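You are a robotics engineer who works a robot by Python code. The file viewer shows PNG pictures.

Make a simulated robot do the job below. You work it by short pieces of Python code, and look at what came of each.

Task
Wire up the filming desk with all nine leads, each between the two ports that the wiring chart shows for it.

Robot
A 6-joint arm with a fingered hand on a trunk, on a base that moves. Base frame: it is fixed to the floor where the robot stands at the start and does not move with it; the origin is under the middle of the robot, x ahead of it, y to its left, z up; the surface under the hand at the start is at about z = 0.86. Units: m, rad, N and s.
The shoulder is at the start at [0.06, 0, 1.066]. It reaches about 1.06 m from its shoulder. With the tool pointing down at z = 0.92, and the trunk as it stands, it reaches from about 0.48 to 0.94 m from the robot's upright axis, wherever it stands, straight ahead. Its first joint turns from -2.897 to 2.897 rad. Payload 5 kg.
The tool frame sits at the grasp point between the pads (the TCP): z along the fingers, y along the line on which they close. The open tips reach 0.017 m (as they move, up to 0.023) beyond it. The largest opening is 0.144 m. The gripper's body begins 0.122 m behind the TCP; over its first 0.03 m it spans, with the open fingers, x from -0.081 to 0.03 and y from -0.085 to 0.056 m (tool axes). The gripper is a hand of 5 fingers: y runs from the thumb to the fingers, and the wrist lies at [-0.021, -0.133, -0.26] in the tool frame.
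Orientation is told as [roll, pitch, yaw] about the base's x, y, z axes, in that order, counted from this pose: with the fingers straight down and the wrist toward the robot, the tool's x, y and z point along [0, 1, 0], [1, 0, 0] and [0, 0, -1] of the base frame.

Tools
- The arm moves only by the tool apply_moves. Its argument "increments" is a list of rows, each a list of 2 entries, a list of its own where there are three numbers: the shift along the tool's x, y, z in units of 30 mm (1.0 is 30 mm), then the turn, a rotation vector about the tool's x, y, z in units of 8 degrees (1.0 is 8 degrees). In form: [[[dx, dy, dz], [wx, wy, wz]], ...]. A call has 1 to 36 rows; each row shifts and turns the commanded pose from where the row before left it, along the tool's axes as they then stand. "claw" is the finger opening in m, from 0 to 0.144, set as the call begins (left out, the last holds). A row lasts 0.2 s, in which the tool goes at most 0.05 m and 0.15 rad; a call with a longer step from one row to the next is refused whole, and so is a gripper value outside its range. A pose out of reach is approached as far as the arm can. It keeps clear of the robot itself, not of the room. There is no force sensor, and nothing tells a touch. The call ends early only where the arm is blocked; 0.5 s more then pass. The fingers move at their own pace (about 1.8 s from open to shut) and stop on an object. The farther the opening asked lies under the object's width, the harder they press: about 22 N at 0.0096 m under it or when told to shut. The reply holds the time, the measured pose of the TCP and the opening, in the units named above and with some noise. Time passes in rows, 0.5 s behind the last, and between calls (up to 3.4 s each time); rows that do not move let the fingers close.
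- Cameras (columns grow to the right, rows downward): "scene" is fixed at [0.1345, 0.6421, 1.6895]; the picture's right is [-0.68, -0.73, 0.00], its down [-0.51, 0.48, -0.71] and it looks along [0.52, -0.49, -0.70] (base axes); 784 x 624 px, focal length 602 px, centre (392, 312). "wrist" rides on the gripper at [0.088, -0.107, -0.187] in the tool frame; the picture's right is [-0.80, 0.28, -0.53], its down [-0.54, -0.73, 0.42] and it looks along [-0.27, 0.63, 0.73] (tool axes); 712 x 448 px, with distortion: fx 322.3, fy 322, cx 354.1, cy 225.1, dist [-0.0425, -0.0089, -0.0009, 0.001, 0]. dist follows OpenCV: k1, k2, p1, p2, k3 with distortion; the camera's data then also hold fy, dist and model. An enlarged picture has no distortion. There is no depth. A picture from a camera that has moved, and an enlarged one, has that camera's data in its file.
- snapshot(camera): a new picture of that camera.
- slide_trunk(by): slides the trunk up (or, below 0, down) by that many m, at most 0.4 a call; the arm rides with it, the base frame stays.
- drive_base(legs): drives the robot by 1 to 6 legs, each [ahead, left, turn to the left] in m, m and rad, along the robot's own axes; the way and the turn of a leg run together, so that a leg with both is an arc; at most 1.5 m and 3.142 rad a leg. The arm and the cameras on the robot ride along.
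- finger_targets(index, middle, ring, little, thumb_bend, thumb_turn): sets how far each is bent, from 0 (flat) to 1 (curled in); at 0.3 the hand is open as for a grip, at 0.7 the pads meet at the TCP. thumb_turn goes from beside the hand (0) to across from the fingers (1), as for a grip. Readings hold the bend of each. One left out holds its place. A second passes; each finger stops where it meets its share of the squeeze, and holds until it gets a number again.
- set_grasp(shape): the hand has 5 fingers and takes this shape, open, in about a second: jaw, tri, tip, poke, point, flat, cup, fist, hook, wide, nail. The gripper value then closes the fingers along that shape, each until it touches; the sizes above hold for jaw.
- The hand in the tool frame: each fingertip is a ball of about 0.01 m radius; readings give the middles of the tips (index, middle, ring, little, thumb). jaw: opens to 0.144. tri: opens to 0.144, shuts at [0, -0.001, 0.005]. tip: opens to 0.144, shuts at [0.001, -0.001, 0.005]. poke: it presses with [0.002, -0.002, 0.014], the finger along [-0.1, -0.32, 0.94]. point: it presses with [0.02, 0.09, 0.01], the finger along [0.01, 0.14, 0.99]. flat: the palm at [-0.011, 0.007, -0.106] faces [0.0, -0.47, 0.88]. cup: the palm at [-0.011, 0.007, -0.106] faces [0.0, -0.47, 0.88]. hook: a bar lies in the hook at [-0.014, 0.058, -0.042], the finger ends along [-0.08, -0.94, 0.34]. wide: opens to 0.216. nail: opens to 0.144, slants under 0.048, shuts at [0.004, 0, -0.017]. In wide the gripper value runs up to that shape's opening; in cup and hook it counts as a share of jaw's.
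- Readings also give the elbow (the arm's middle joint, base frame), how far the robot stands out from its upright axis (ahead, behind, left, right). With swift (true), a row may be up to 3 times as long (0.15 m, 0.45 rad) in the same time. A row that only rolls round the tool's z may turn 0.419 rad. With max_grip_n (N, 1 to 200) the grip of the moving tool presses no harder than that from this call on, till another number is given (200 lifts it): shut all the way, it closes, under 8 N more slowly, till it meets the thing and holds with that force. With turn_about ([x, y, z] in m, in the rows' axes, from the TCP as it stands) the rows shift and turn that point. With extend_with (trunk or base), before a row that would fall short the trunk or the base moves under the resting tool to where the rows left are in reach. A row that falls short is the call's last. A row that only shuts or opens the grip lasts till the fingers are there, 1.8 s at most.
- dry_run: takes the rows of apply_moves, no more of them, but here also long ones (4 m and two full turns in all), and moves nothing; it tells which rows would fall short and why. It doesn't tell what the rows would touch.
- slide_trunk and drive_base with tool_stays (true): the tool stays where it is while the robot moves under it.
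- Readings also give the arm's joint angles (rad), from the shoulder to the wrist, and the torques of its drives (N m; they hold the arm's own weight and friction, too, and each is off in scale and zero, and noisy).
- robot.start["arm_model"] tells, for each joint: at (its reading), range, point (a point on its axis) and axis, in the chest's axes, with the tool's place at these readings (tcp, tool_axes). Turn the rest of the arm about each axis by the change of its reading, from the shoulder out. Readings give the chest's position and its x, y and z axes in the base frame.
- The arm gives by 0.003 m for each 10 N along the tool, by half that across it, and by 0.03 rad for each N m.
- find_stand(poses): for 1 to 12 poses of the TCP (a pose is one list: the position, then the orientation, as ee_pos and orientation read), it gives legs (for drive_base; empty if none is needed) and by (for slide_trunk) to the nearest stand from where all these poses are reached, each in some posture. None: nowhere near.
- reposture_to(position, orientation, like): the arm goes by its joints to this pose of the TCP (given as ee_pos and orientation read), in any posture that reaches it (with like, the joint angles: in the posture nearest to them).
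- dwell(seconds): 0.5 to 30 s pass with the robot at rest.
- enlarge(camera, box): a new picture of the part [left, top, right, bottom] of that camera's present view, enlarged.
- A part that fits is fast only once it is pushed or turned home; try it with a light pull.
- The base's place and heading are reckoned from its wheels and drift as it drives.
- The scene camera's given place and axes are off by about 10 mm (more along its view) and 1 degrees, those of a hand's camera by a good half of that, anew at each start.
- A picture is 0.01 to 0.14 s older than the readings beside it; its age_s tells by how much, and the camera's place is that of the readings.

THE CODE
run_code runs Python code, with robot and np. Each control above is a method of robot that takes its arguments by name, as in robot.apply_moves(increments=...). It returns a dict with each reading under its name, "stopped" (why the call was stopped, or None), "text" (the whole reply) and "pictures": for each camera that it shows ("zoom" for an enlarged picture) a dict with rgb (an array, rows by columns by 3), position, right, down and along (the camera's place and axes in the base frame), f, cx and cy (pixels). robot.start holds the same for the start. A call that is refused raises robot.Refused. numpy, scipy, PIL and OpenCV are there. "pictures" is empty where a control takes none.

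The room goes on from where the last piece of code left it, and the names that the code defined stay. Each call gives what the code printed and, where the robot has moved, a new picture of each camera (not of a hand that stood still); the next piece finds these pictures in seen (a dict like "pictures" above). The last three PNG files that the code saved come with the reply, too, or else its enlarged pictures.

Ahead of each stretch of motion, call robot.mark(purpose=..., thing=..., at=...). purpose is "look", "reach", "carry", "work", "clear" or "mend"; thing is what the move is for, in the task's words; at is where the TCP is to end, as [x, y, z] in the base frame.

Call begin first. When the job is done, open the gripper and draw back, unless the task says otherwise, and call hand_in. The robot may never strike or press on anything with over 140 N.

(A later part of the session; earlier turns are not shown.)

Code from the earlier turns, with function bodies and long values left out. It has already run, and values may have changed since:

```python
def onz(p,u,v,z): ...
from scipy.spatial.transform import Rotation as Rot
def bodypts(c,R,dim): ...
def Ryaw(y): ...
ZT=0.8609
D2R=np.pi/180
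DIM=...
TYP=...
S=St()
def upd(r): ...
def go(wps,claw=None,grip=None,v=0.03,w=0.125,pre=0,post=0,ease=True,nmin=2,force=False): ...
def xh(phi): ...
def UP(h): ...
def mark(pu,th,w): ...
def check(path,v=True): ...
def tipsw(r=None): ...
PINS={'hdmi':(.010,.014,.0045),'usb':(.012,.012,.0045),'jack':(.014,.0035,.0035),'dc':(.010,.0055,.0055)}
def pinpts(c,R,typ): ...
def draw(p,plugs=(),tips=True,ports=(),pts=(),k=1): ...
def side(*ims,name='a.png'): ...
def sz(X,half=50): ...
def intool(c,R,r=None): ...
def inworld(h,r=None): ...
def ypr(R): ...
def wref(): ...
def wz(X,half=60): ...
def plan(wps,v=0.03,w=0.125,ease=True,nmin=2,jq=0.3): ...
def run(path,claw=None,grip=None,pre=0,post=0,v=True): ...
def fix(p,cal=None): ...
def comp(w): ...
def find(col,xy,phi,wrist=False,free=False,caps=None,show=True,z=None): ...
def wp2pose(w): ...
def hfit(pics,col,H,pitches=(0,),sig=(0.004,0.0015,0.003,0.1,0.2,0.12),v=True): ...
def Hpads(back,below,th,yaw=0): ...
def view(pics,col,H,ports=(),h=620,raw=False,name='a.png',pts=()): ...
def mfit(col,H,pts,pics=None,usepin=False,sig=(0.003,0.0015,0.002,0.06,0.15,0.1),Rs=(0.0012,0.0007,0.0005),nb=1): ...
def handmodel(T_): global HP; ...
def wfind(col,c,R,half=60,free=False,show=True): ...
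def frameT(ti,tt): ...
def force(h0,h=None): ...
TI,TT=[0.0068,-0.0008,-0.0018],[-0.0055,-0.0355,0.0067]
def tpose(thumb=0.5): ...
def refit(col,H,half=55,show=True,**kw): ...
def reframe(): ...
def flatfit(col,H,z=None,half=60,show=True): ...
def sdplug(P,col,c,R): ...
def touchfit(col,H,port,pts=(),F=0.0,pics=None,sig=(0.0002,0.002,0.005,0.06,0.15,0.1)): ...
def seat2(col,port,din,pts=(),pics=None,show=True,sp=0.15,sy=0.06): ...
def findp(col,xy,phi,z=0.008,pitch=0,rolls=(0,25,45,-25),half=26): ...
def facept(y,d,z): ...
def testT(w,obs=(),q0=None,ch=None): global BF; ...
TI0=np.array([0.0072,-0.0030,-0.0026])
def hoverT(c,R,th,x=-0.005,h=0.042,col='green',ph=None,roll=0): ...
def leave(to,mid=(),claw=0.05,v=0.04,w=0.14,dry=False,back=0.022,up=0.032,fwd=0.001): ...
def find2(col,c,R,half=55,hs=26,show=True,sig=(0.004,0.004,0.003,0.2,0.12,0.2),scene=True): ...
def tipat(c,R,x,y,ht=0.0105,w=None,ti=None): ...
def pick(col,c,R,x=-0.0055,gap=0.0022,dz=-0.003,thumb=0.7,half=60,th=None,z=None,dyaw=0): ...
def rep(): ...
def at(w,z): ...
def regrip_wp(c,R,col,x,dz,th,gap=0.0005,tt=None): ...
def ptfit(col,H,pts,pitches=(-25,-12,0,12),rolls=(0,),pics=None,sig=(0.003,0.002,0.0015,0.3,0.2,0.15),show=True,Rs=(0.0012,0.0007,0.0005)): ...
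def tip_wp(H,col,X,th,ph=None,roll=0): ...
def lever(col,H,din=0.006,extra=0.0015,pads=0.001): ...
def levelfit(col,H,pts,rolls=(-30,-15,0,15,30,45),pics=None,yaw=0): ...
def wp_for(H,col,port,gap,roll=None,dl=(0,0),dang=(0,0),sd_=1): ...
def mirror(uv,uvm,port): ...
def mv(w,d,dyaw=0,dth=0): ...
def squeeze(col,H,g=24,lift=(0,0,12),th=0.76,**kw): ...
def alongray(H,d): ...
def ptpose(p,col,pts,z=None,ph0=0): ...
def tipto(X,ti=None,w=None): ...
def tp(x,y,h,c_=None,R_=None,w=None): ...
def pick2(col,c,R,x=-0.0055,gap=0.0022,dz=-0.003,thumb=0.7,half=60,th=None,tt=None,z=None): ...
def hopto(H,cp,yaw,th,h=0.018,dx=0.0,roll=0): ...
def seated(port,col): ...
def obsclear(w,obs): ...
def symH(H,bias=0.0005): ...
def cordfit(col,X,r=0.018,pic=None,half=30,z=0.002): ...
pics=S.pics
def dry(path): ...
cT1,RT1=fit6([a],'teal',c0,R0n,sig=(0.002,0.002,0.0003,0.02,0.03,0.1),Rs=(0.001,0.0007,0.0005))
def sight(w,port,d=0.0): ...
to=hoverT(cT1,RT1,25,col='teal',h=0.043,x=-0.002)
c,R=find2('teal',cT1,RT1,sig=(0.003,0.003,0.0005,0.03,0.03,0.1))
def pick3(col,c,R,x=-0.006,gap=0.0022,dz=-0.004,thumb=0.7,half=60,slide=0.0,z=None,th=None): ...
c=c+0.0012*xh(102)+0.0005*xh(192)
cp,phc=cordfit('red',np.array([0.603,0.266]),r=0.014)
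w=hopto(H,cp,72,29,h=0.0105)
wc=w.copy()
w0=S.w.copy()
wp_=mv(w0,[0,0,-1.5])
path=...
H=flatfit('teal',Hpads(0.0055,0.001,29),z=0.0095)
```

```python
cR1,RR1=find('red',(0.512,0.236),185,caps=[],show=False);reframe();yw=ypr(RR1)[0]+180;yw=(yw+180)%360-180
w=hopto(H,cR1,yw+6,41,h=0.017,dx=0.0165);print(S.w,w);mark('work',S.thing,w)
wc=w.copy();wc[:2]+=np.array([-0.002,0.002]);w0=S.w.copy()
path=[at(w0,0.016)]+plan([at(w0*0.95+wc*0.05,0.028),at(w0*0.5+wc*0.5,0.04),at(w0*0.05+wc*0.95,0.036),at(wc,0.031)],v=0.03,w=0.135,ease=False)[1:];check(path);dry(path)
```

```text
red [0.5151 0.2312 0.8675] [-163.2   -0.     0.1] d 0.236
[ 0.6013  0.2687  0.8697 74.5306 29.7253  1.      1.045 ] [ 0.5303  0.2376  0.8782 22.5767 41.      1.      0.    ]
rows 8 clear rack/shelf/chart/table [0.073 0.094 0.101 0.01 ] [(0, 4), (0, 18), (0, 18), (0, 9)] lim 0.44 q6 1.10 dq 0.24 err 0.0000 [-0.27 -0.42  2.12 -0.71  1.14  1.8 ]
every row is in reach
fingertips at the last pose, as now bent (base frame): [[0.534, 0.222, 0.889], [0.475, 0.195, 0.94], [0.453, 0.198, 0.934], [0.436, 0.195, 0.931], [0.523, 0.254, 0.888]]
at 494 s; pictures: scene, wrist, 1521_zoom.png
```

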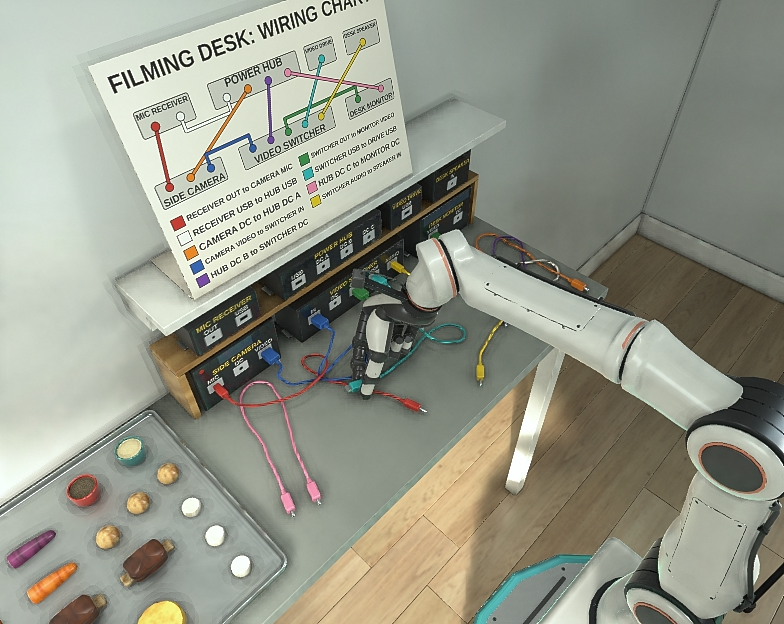

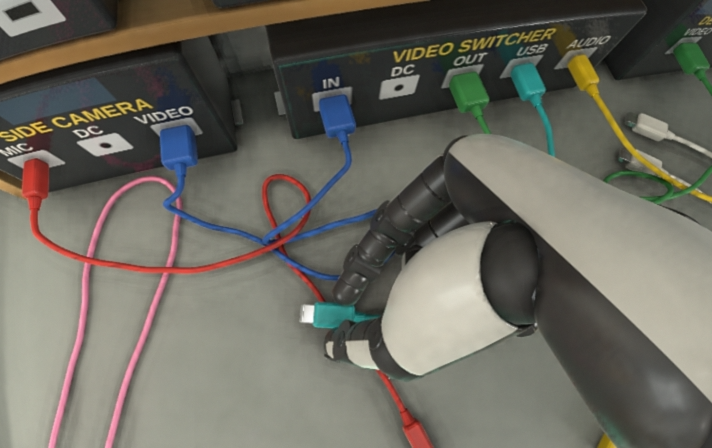

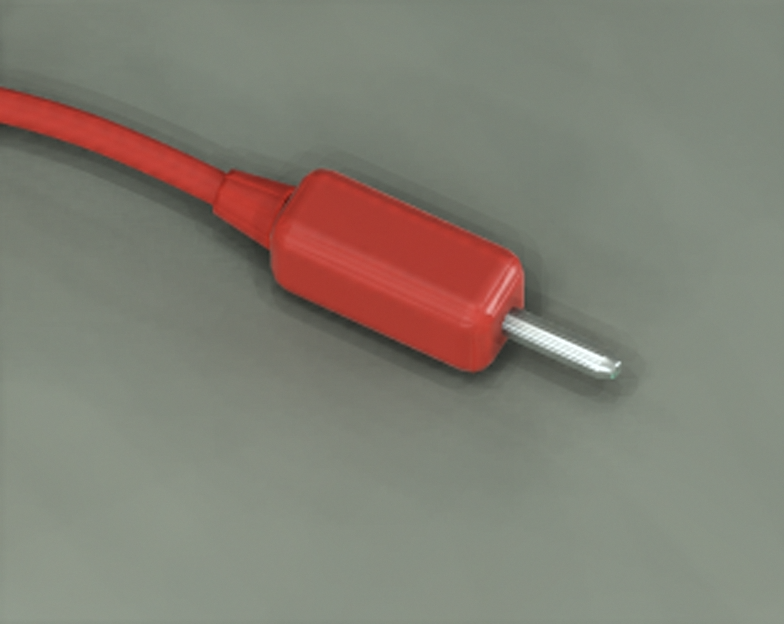

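```python
r=run(path);rep();reframe();H=refit('teal',H,pitches=(-16,-8,0),show=False);cR1,RR1=find('red',cR1[:2],197,show=False);c,R=inworld(H)
pics=[wz(c,60),sz(c-UP(0.01),34)];side(*[draw(p,[('teal',c,R),('red',cR1,RR1)],tips=False) for p in pics]);print(((tipsw()[[0,4]]-cR1)@RR1*1000).round(1))
```

```text
Traceback (most recent call last):
  File "code322", line 1, in <module>
    r=run(path);rep();reframe();H=refit('teal',H,pitches=(-16,-8,0),show=False);cR1,RR1=find('red',cR1[:2],197,show=False);c,R=inworld(H)
  File "code42", line 26, in run
    r=robot.apply_moves(increments=rows_of(ch),**kw);upd(r)
Refused: row 2 steps farther than a row can; nothing moved
at 494 s; pictures: scene, wrist
```

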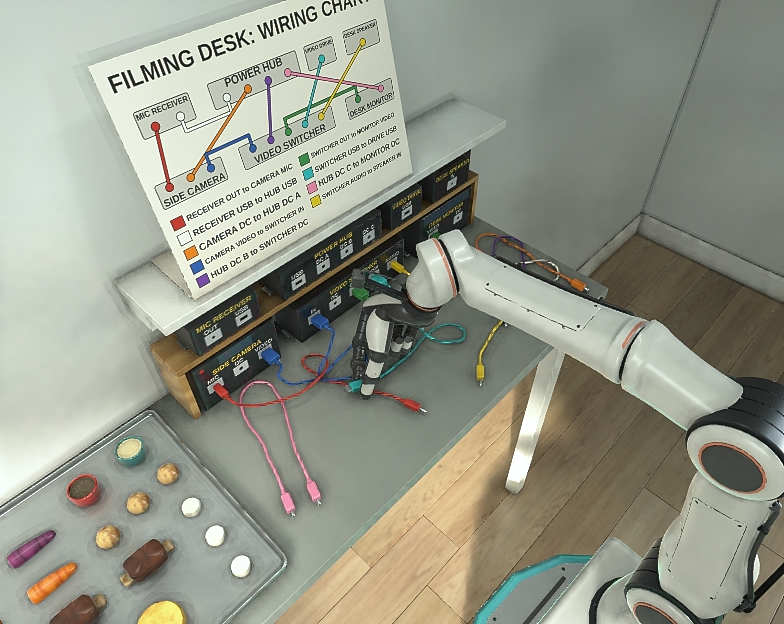

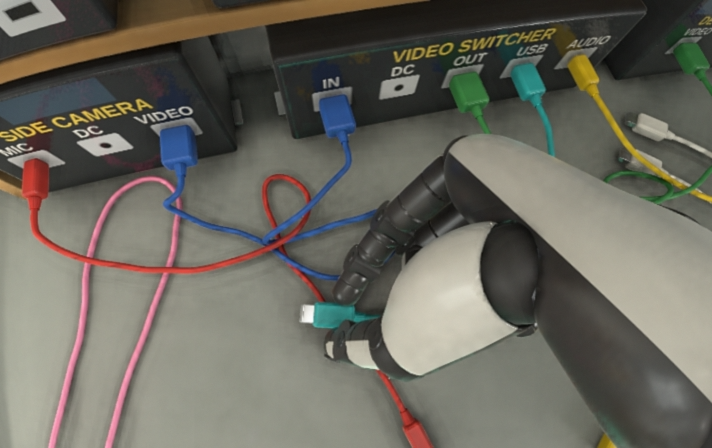

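```python
def fine(path):
    out=[];a=S.w
    for b in path:
        (p0,Ra),(p1,Rb)=wp2pose(a),wp2pose(b);n=int(np.ceil(max(np.linalg.norm(p1-p0)/0.048,Rot.from_matrix(Ra.T@Rb).magnitude()/0.147,1e-6)))
        out+=[a+(b-a)*i/n for i in range(1,n+1)];a=b
    return out
_run0=run if '_run0' not in globals() else _run0
def run(path,claw=None,grip=None,pre=0,post=0,v=True): return _run0(fine(list(path)),claw,grip,pre,post,v)
r=run(path);rep();reframe();H=refit('teal',H,pitches=(-16,-8,0),show=False);cR1,RR1=find('red',cR1[:2],197,show=False);c,R=inworld(H)
pics=[wz(c,60),sz(c-UP(0.01),34)];side(*[draw(p,[('teal',c,R),('red',cR1,RR1)],tips=False) for p in pics]);print(((tipsw()[[0,4]]-cR1)@RR1*1000).round(1))
```

```text
t 496.5 err mm [ 1.1 -2.1 -3.7] mrad [-4. -2. -0.] w 0.0193 tq [-1.04, -8.27, 0.83, -18.18, -1.59, -1.42, -0.2]
496.5 [0.008, -0.0036, -0.0014] [-0.0063, -0.0327, 0.0069] [0.74, 1.0, 1.0, 1.0, 0.7, 1.0] F [ 16.6  -5.7 -10.2] h [28.  25.6] dist 33.5 0.0193
starts [(1.0, [29.5, -14.5, -7.6]), (0.87, [28.5, -10.7, -3.3]), (0.88, [28.4, -8.7, -3.3])]
plug [0.5344 0.2391 0.8871] [ 29.5 -14.5  -7.6] tilt in hand 26.8
tips in plug frame (mm) [[-6.3, -15.1, 1.8], [-3.6, 18.2, 3.1]]
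red [0.5145 0.2309 0.8675] [-164.5   -0.     0. ] d 0.236
[[-18.1  13.4  21.7]
 [-13.3 -19.7  19.4]]
at 496 s; pictures: scene, wrist, a.png
```

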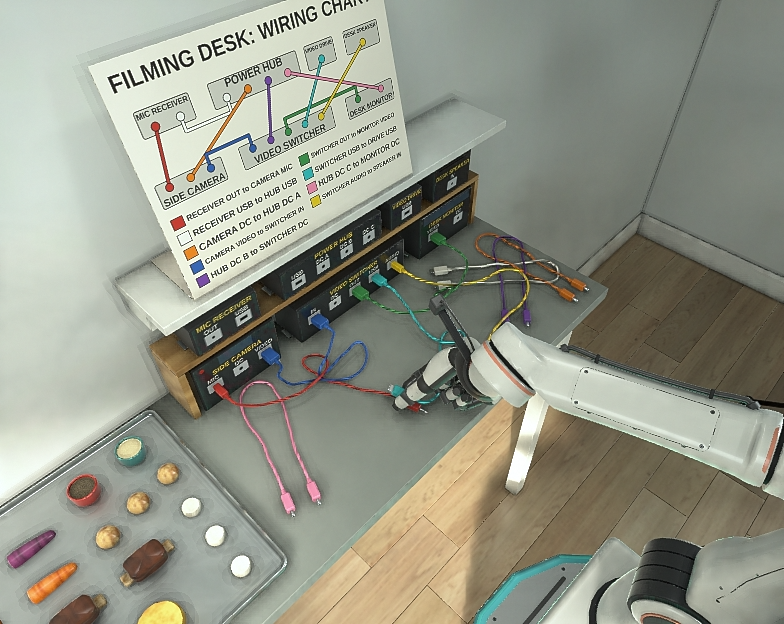

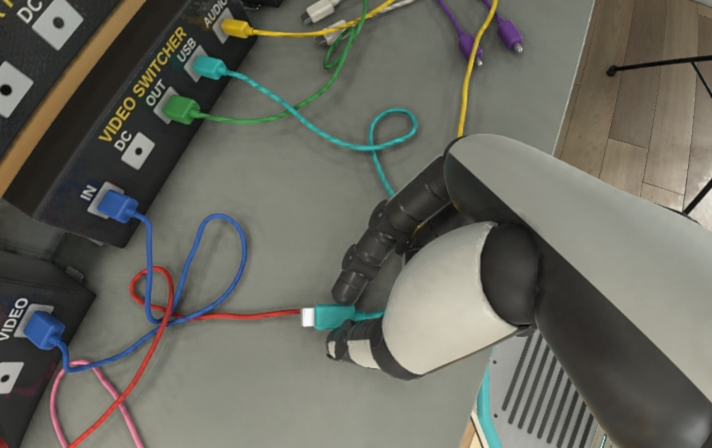

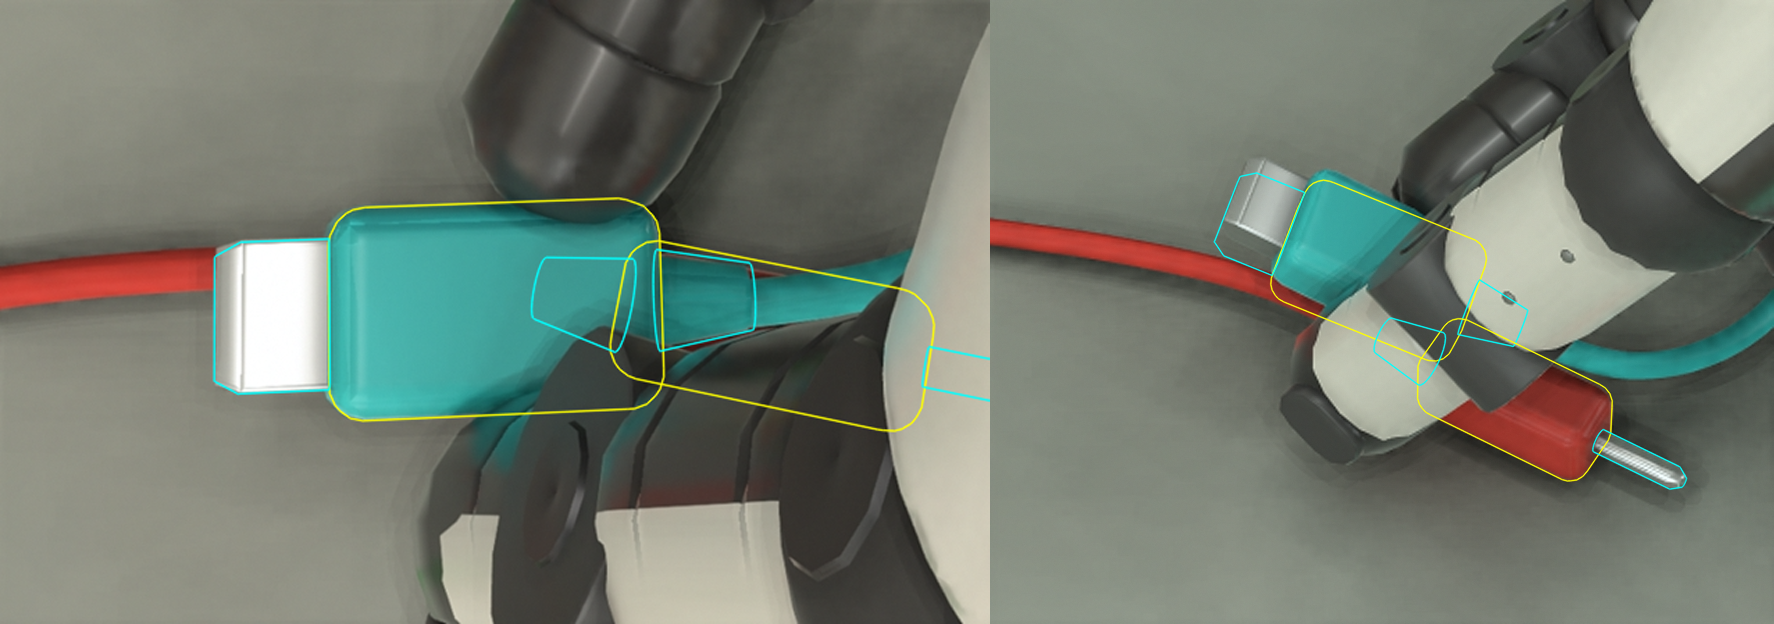

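```python
w=hopto(H,cR1,18,41,h=0.017,dx=0.016,roll=0);wc=comp(w);wc[2]=w[2];print(S.w,wc);w0=S.w.copy()
path=[at(w0*0.4+wc*0.6,0.029),at(wc,0.0255),at(wc,0.022),at(wc,0.0195),at(wc,0.018),at(wc,0.0175)];check(path);S.h0=S.last
r=run(path);rep();c,R=inworld(Hpads(0.005,0.0,52));pics=[wz(c,55),sz(c,26)];H=hfit(pics,'teal',intool(c,R),pitches=(-8,0,8),sig=(0.002,0.002,0.0015,0.1,0.15,0.12));view(pics,'teal',H)
```

```text
[ 0.5277  0.2402  0.8918 23.8057 41.7682  1.     -3.7549] [ 0.5286  0.2379  0.8782 14.18   40.9525  1.      0.2618]
rows 6 clear rack/shelf/chart/table [ 0.205  0.204  0.208 -0.003] [(0, 0), (5, 18), (5, 18), (5, 11)] lim 0.45 q6 1.21 dq 0.09 err 0.0000 [-0.3  -0.38  2.11 -0.75  1.22  1.98]
t 497.9 err mm [ 0.6 -2.7 -2.5] mrad [-7.  3.  2.] w 0.0164 tq [0.46, -7.43, 0.54, -16.47, -1.41, -0.82, -0.34]
497.9 [0.0075, -0.0046, -0.0031] [-0.0059, -0.031, 0.0073] [0.74, 1.0, 1.0, 1.0, 0.7, 1.0] F [-1.6 -1.  -2.3] h [16.3 13.9] dist 31.4 0.0164
starts [(0.77, [19.8, -0.4, -3.1]), (0.78, [19.8, -0.1, -3.1]), (0.78, [19.7, -0.2, -3.0])]
plug [0.5344 0.2349 0.8773] [19.8 -0.1 -3.1] tilt in hand 40.5
tips in plug frame (mm) [[-7.5, -13.8, -0.5], [-3.1, 17.3, -1.2]]
at 498 s; pictures: scene, wrist, a.png
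```

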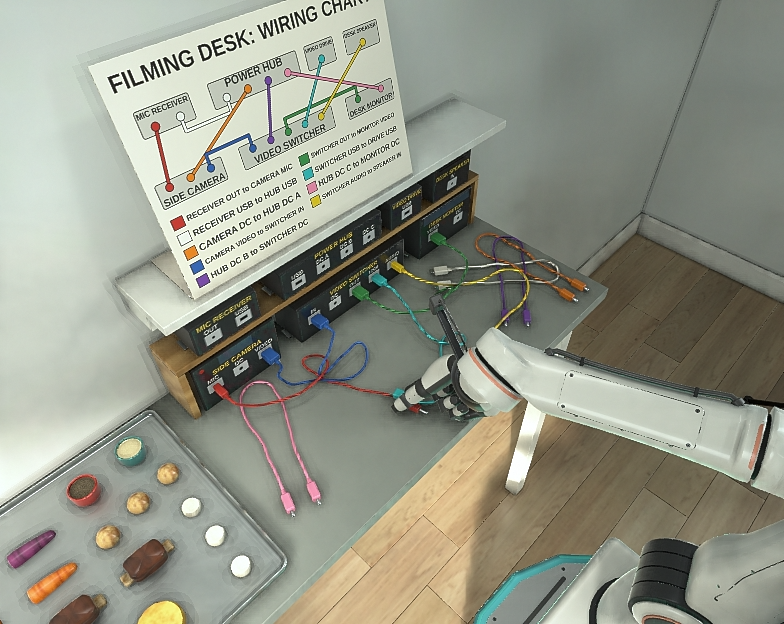

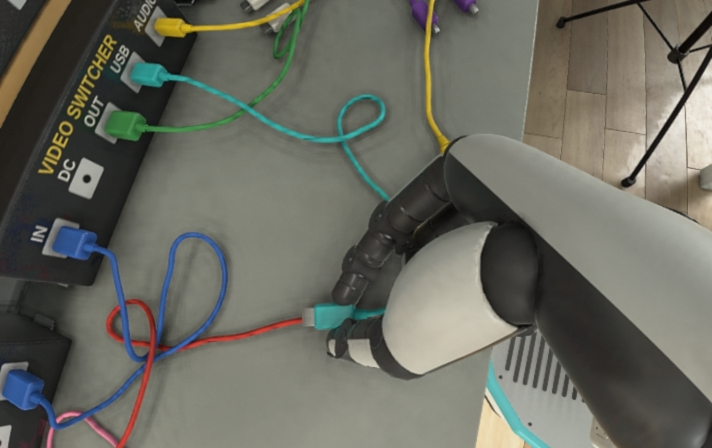

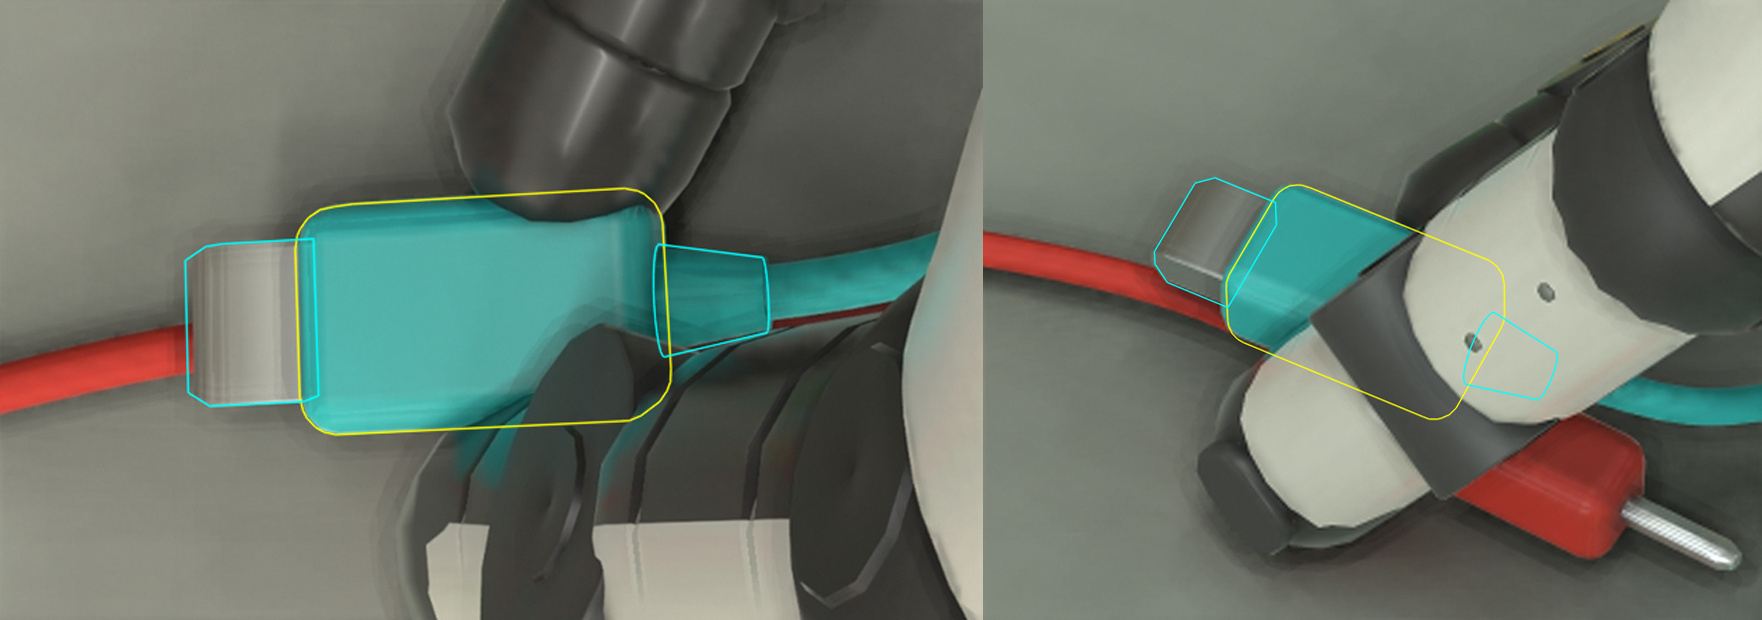

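```python
reframe();w0=S.w.copy();w=mv(w0,[0,0,-2.2],dth=2.5);w[6]-=2
r=run([w0+(w-w0)*f for f in(0.5,1)]);rep();c,R=inworld(H);pics=[wz(c,55),sz(c,26)];H=hfit(pics,'teal',H,pitches=(0,8,14),sig=(0.002,0.002,0.0015,0.1,0.15,0.12));view(pics+[sz(np.array([0.46,0.19,ZT+0.01]),40)],'teal',H,h=520)
```

```text
t 498.8 err mm [-1.  -0.5 -2.3] mrad [-6.  4. -4.] w 0.0174 tq [-0.65, -5.23, 0.93, -15.36, -1.21, -0.61, -0.27]
498.8 [0.0077, -0.0026, -0.0025] [-0.0059, -0.031, 0.0073] [0.74, 1.0, 1.0, 1.0, 0.7, 1.0] F [-0.1 -0.4 -5.4] h [13.7 11.5] dist 33.0 0.0174
starts [(0.7, [20.5, -3.3, -6.2]), (0.71, [20.3, -3.0, -3.4]), (0.71, [20.2, -2.9, -4.5])]
plug [0.5328 0.2347 0.8814] [20.3 -3.  -3.4] tilt in hand 39.5
tips in plug frame (mm) [[-7.1, -12.9, -6.9], [-2.4, 19.8, -7.4]]
at 499 s; pictures: scene, wrist
```

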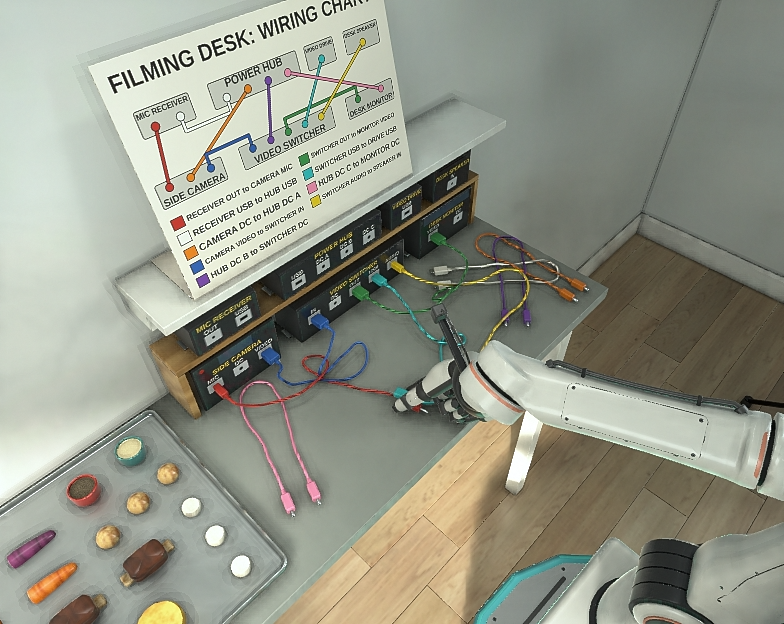

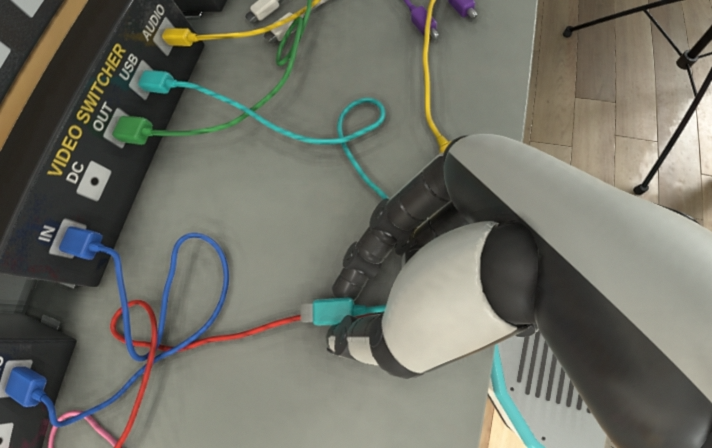

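```python
c,R=inworld(H);pics=[wz(c,55),sz(c,26)];view(pics,'teal',H,name='b.png');view(pics,'teal',H,raw=True,h=700,name='c.png')
```

```text
at 499 s; pictures: b.png, c.png
```

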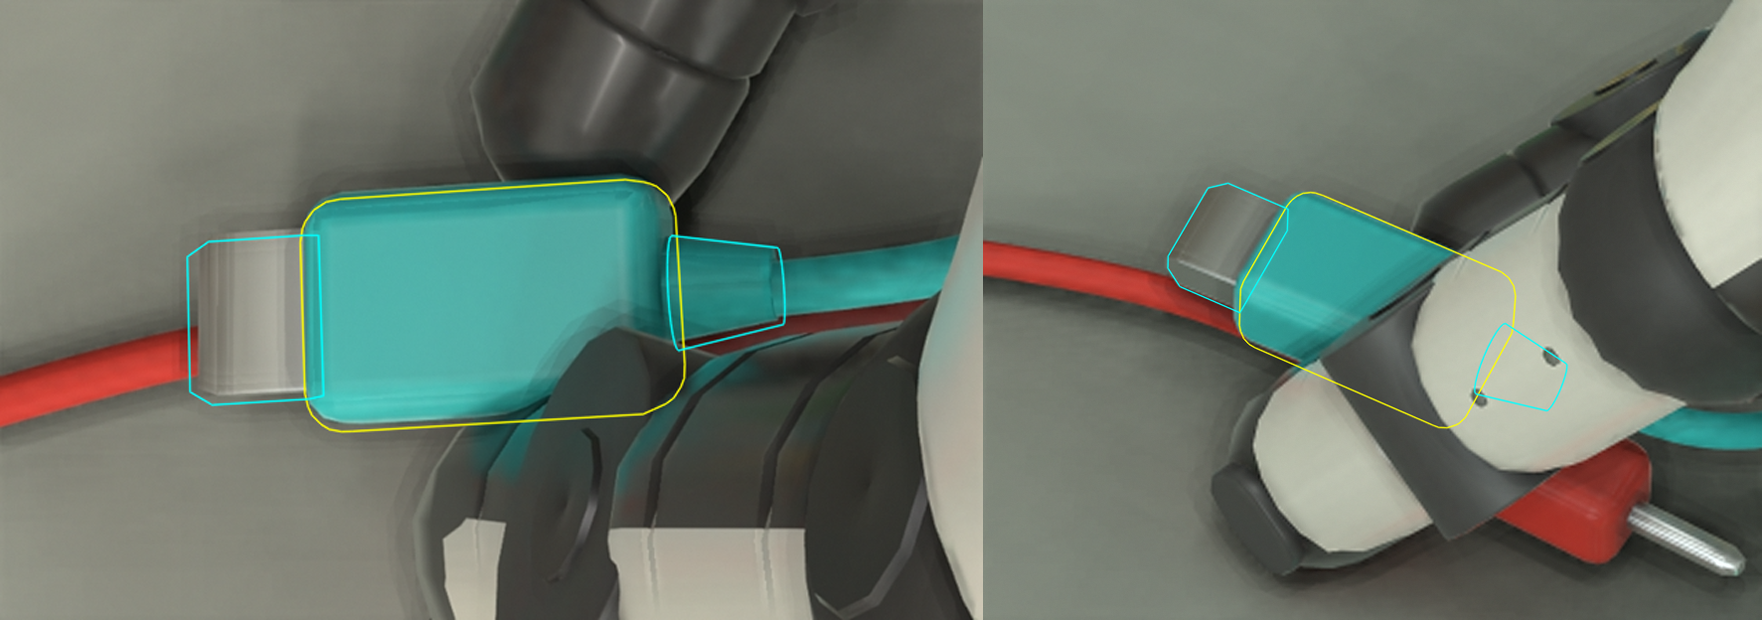

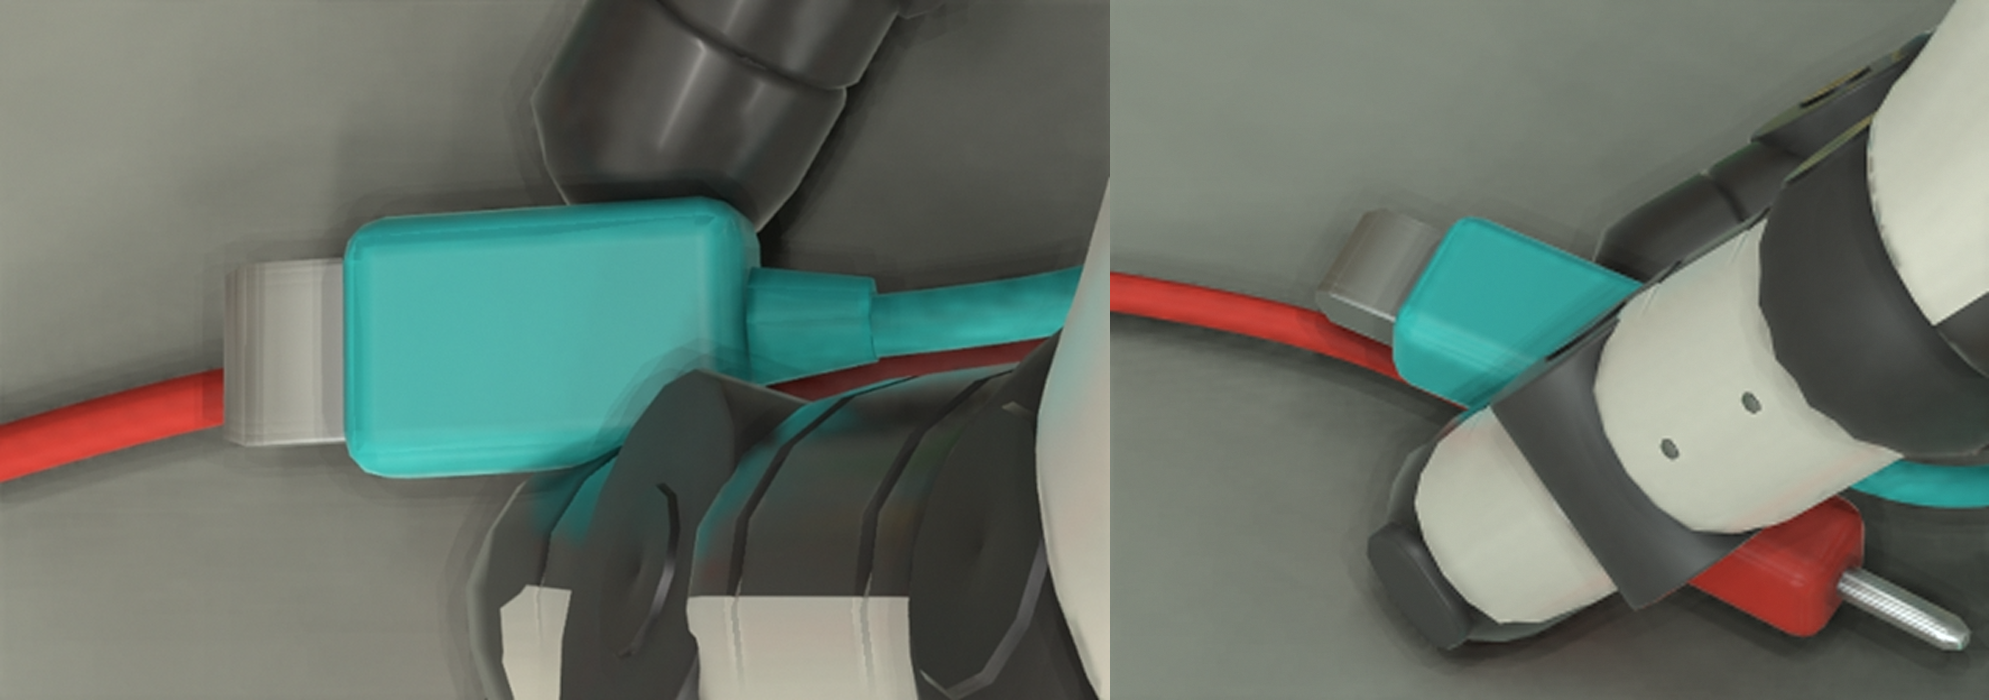

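```python
pts=[((-22,0,0),(873,322)),((22,6,2.25),(243,445)),((22,-6,2.25),(242,266)),((22,6,2.25),(1333,289)),((22,-6,2.25),(1370,213))]
pics=S.pics;d_=S.disp
c,R=inworld(H);H0=intool(c-UP(0.003),R)
Hw=ptfit('teal',H0,pts[:3],pitches=(0,8,16),pics=pics[:1],sig=(0.003,0.003,0.004,0.2,0.2,0.15),show=False)
Hb=ptfit('teal',H0,pts,pitches=(0,8,16),pics=pics,sig=(0.003,0.003,0.004,0.2,0.2,0.15),show=False)
view(pics,'teal',Hw,name='b.png');view(pics,'teal',Hb,name='c.png')
```

```text
[(0.84, np.float64(45.5), 0.5), (0.84, np.float64(45.8), 0.5), (0.84, np.float64(46.0), 0.5)]
plug [0.5335 0.2345 0.8789] [19.5  2.9 -1.1] tilt 45.5
tips in plug frame (mm) [[-7.0, -12.8, -4.6], [-2.5, 19.8, -5.9]]
[(0.49, np.float64(43.0), 7.0), (0.27, np.float64(26.5), 5.2), (0.27, np.float64(26.6), 5.2)]
plug [0.533  0.2345 0.8813] [20.2  0.5  7.2] tilt 43.0
tips in plug frame (mm) [[-6.9, -13.7, -4.8], [-2.0, 18.3, -11.0]]
at 499 s; pictures: b.png, c.png
```

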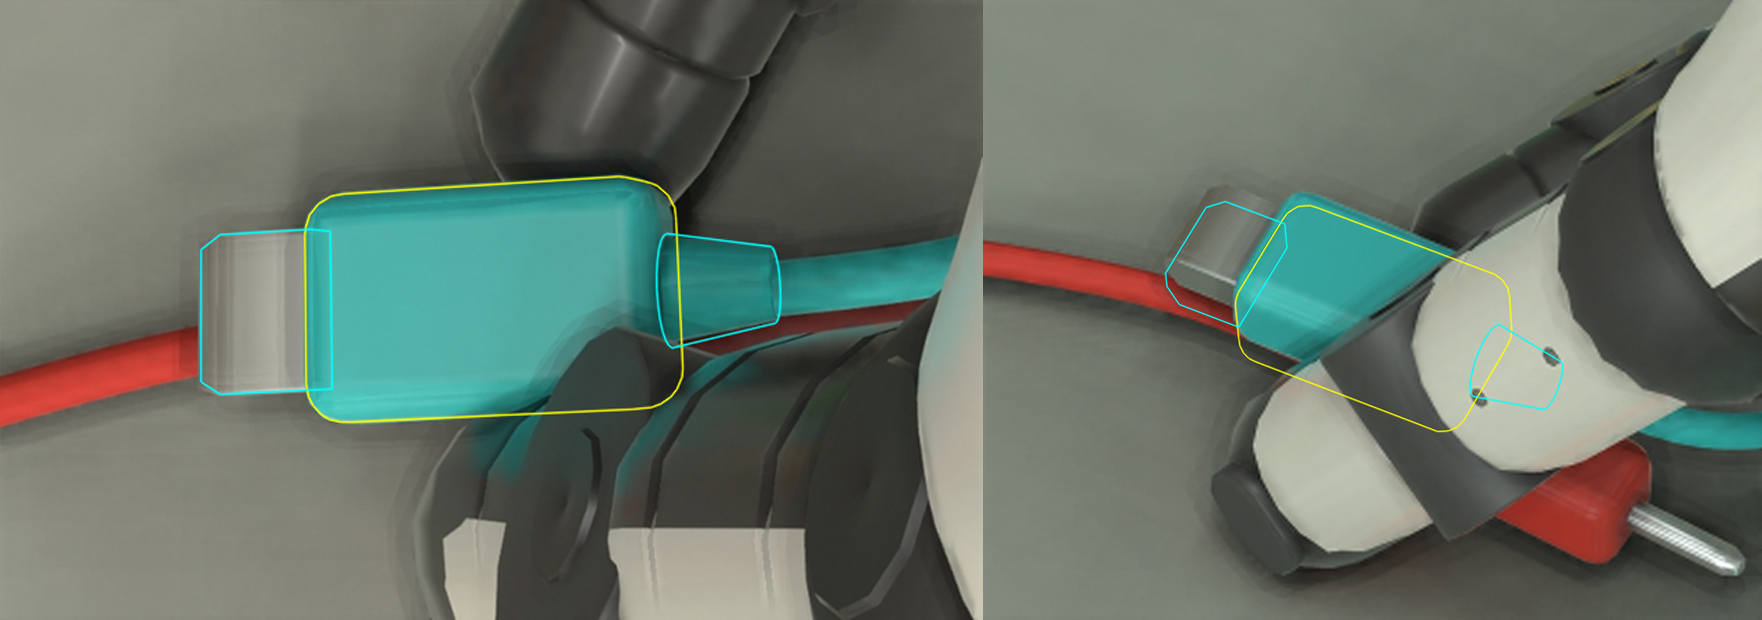

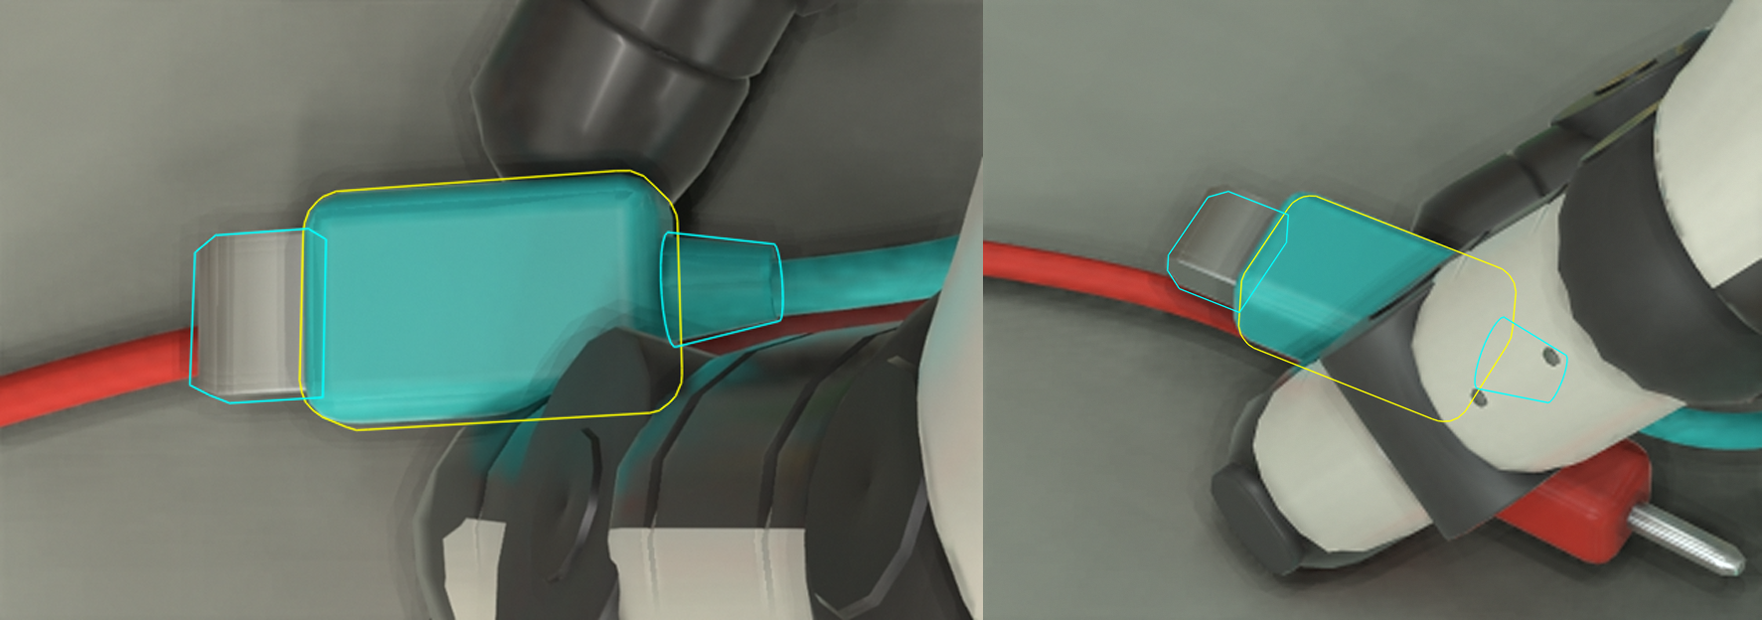

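```python
mark('mend',S.thing,S.w);r=robot.finger_targets(thumb_bend=0.58);upd(r);rep()
c,R=inworld(Hw);pics=[wz(c,55),sz(c,26)];view(pics,'teal',Hw,raw=True,h=700,name='c.png')
```

```text
500.6 [0.0083, -0.0019, -0.0013] [-0.004, -0.0534, 0.0053] [0.74, 1.0, 1.0, 1.0, 0.5, 1.0] F [ 0.2 -1.5 -4. ] h [12.4 23. ] dist 53.4 0.0377
at 501 s; pictures: scene, wrist, c.png
```

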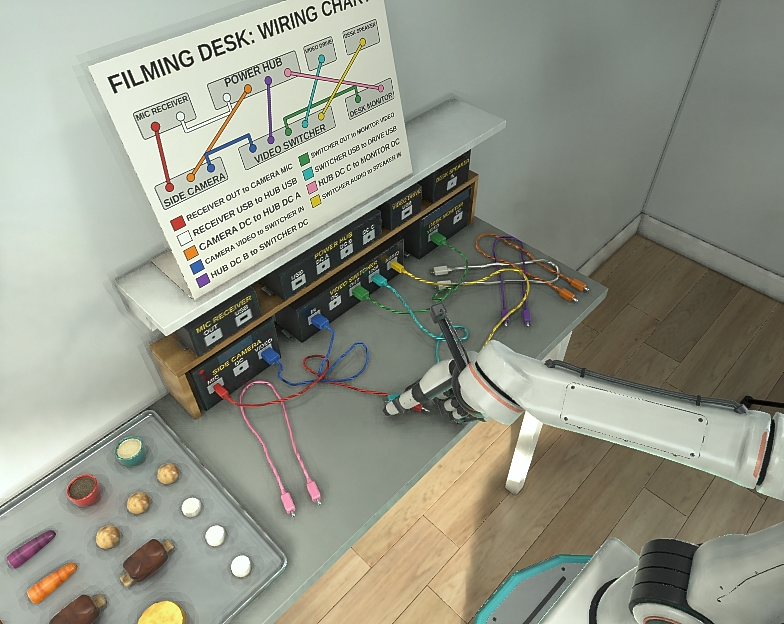

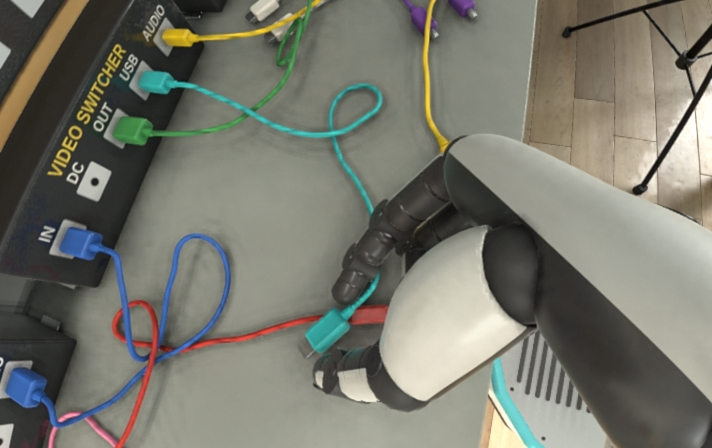

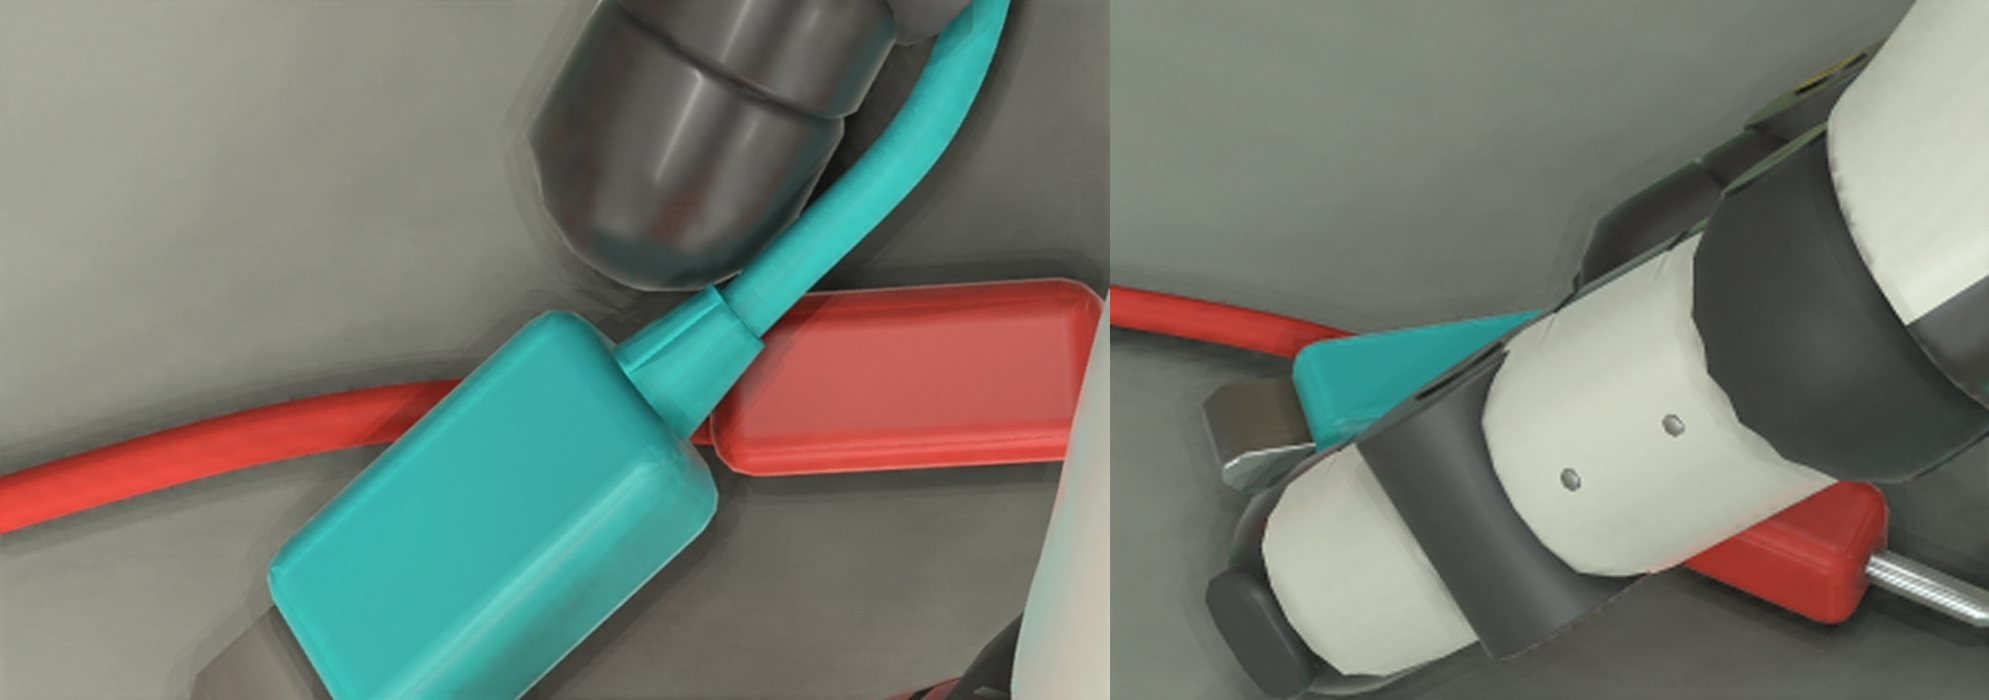

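```python
X=onz(fix(wref()),326,332,ZT+0.011);pics=[wz(X,50),sz(X,26)];view(pics,'teal',Hw,raw=True,h=700,name='c.png');print(X)
```

```text
[0.5366 0.2493 0.8722]
at 501 s; pictures: c.png
```

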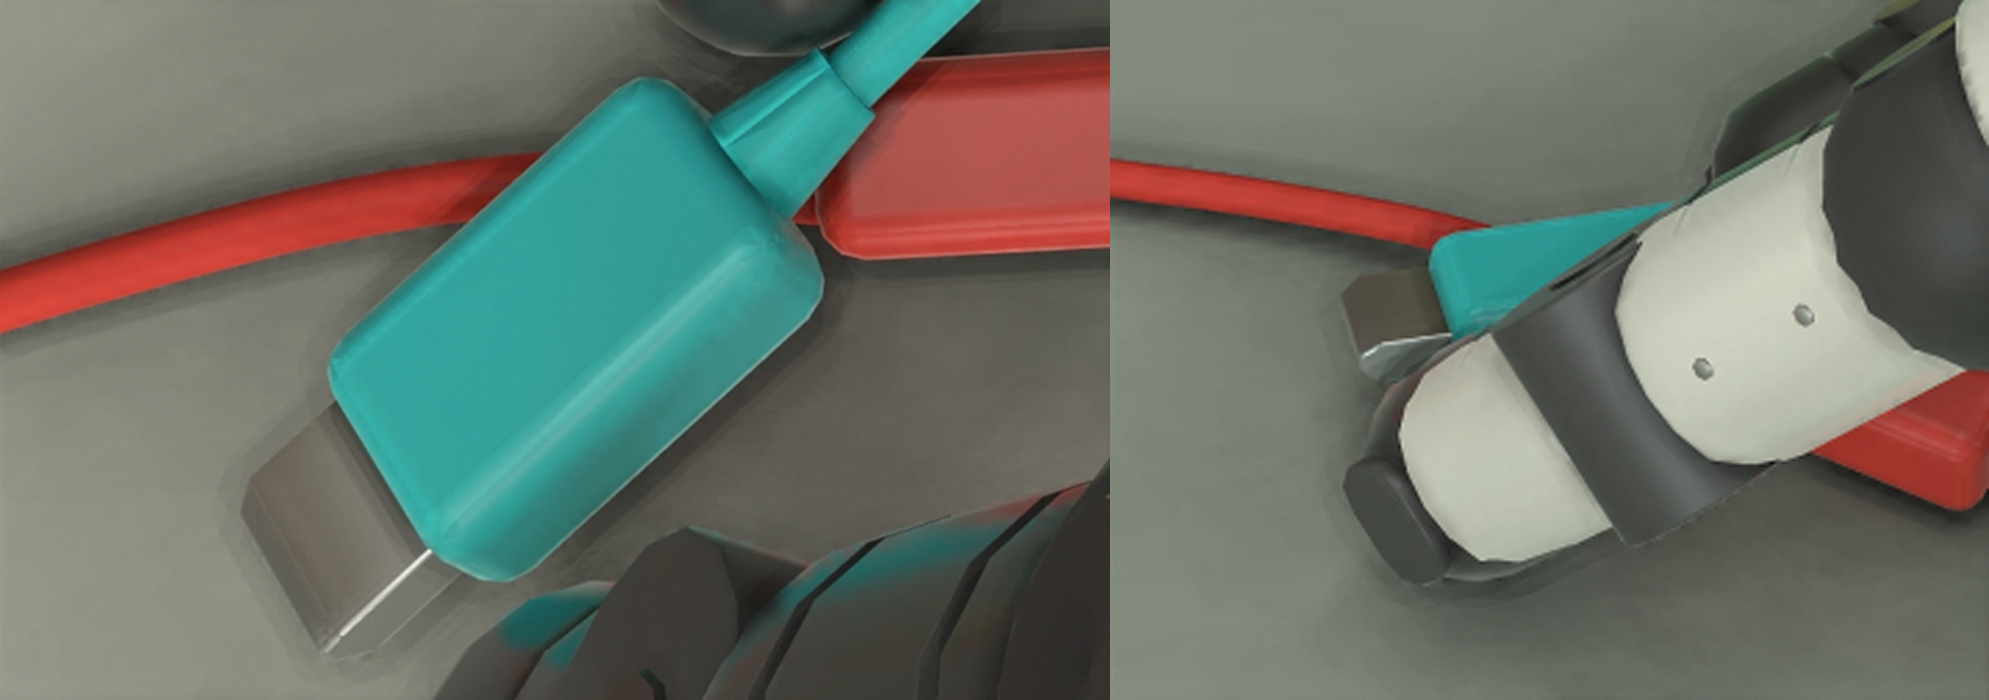

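```python
pts=[((-22,0,0),(848,80)),((22,6,2.25),(340,635)),((22,-6,2.25),(255,478)),((22,6,-2.25),(368,655)),((22,6,2.25),(1373,346)),((22,-6,2.25),(1358,275))]
R_=Rot.from_euler('ZYX',[58*D2R,18*D2R,15*D2R]).as_matrix();d_=S.disp
Hw=mfit('teal',intool(X,R_),pts[:4],pics=pics[:1],sig=(0.004,0.004,0.003,0.4,0.3,0.2),usepin=True);cw,Rw=inworld(Hw)
Hb=mfit('teal',Hw,pts,pics=pics,sig=(0.004,0.004,0.003,0.4,0.3,0.2),usepin=True);cb,Rb=inworld(Hb)
for c,R in((cw,Rw),(cb,Rb)):
    Pb=c+np.vstack([bodypts(np.zeros(3),np.eye(3),DIM['usb']),pinpts(np.zeros(3),np.eye(3),'usb')])@R.T;print(c,'h %.1f lowest %.1f'%(1000*(c[2]-ZT),1000*(Pb[:,2].min()-ZT)))
view(pics,'teal',Hw,name='b.png');view(pics,'teal',Hb,name='c.png')
cRw,RRw=wfind('red',cR1,RR1,show=False)
```

```text
fit d [-2.8  0.3  0.6] [  7.1 -19.5   6.3] +- [0.5 0.4 0.8] [1.6 1.5 0.9] n [130, 79] rms 0.22
ypr [57.7 -2.5 22.1] tilt 32.9 res px [[-0.5, 1.2], [-2.1, -0.8], [-2.2, 2.2], [3.0, -1.9]]
tips in plug frame (mm) [[-24.9, -11.2, 5.6], [14.7, 24.2, 0.7]]
fit d [-1.1  3.4  6. ] [-1.9  2.3 -2. ] +- [0.1 0.2 0.2] [0.9 0.6 0.4] n [128, 78, 47, 48] rms 0.51
ypr [56.7  0.4 20.2] tilt 37.2 res px [[3.6, -2.5], [-8.9, 2.6], [-8.8, -1.0], [-2.4, -0.9], [7.1, 4.1], [4.2, 6.2]]
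tips in plug frame (mm) [[-23.3, -15.4, -1.8], [15.2, 21.6, -3.9]]
[0.5352 0.2473 0.8738] h 12.6 lowest 4.3
[0.5337 0.2466 0.8806] h 19.3 lowest 11.6
fit d [ 1.6 -0.1 -0. ] [ 0.   0.  -3.9] +- [0.8 0.2 1.5] [1.1 1.1 1.3] n [43] rms 0.09
red [0.5065 0.2277 0.8676] h 6.3 [-159.9    0.    -0.1]
tips in plug frame [[-21.6, 16.6, 6.1], [-31.4, -34.8, 16.6]]
at 501 s; pictures: b.png, c.png
```

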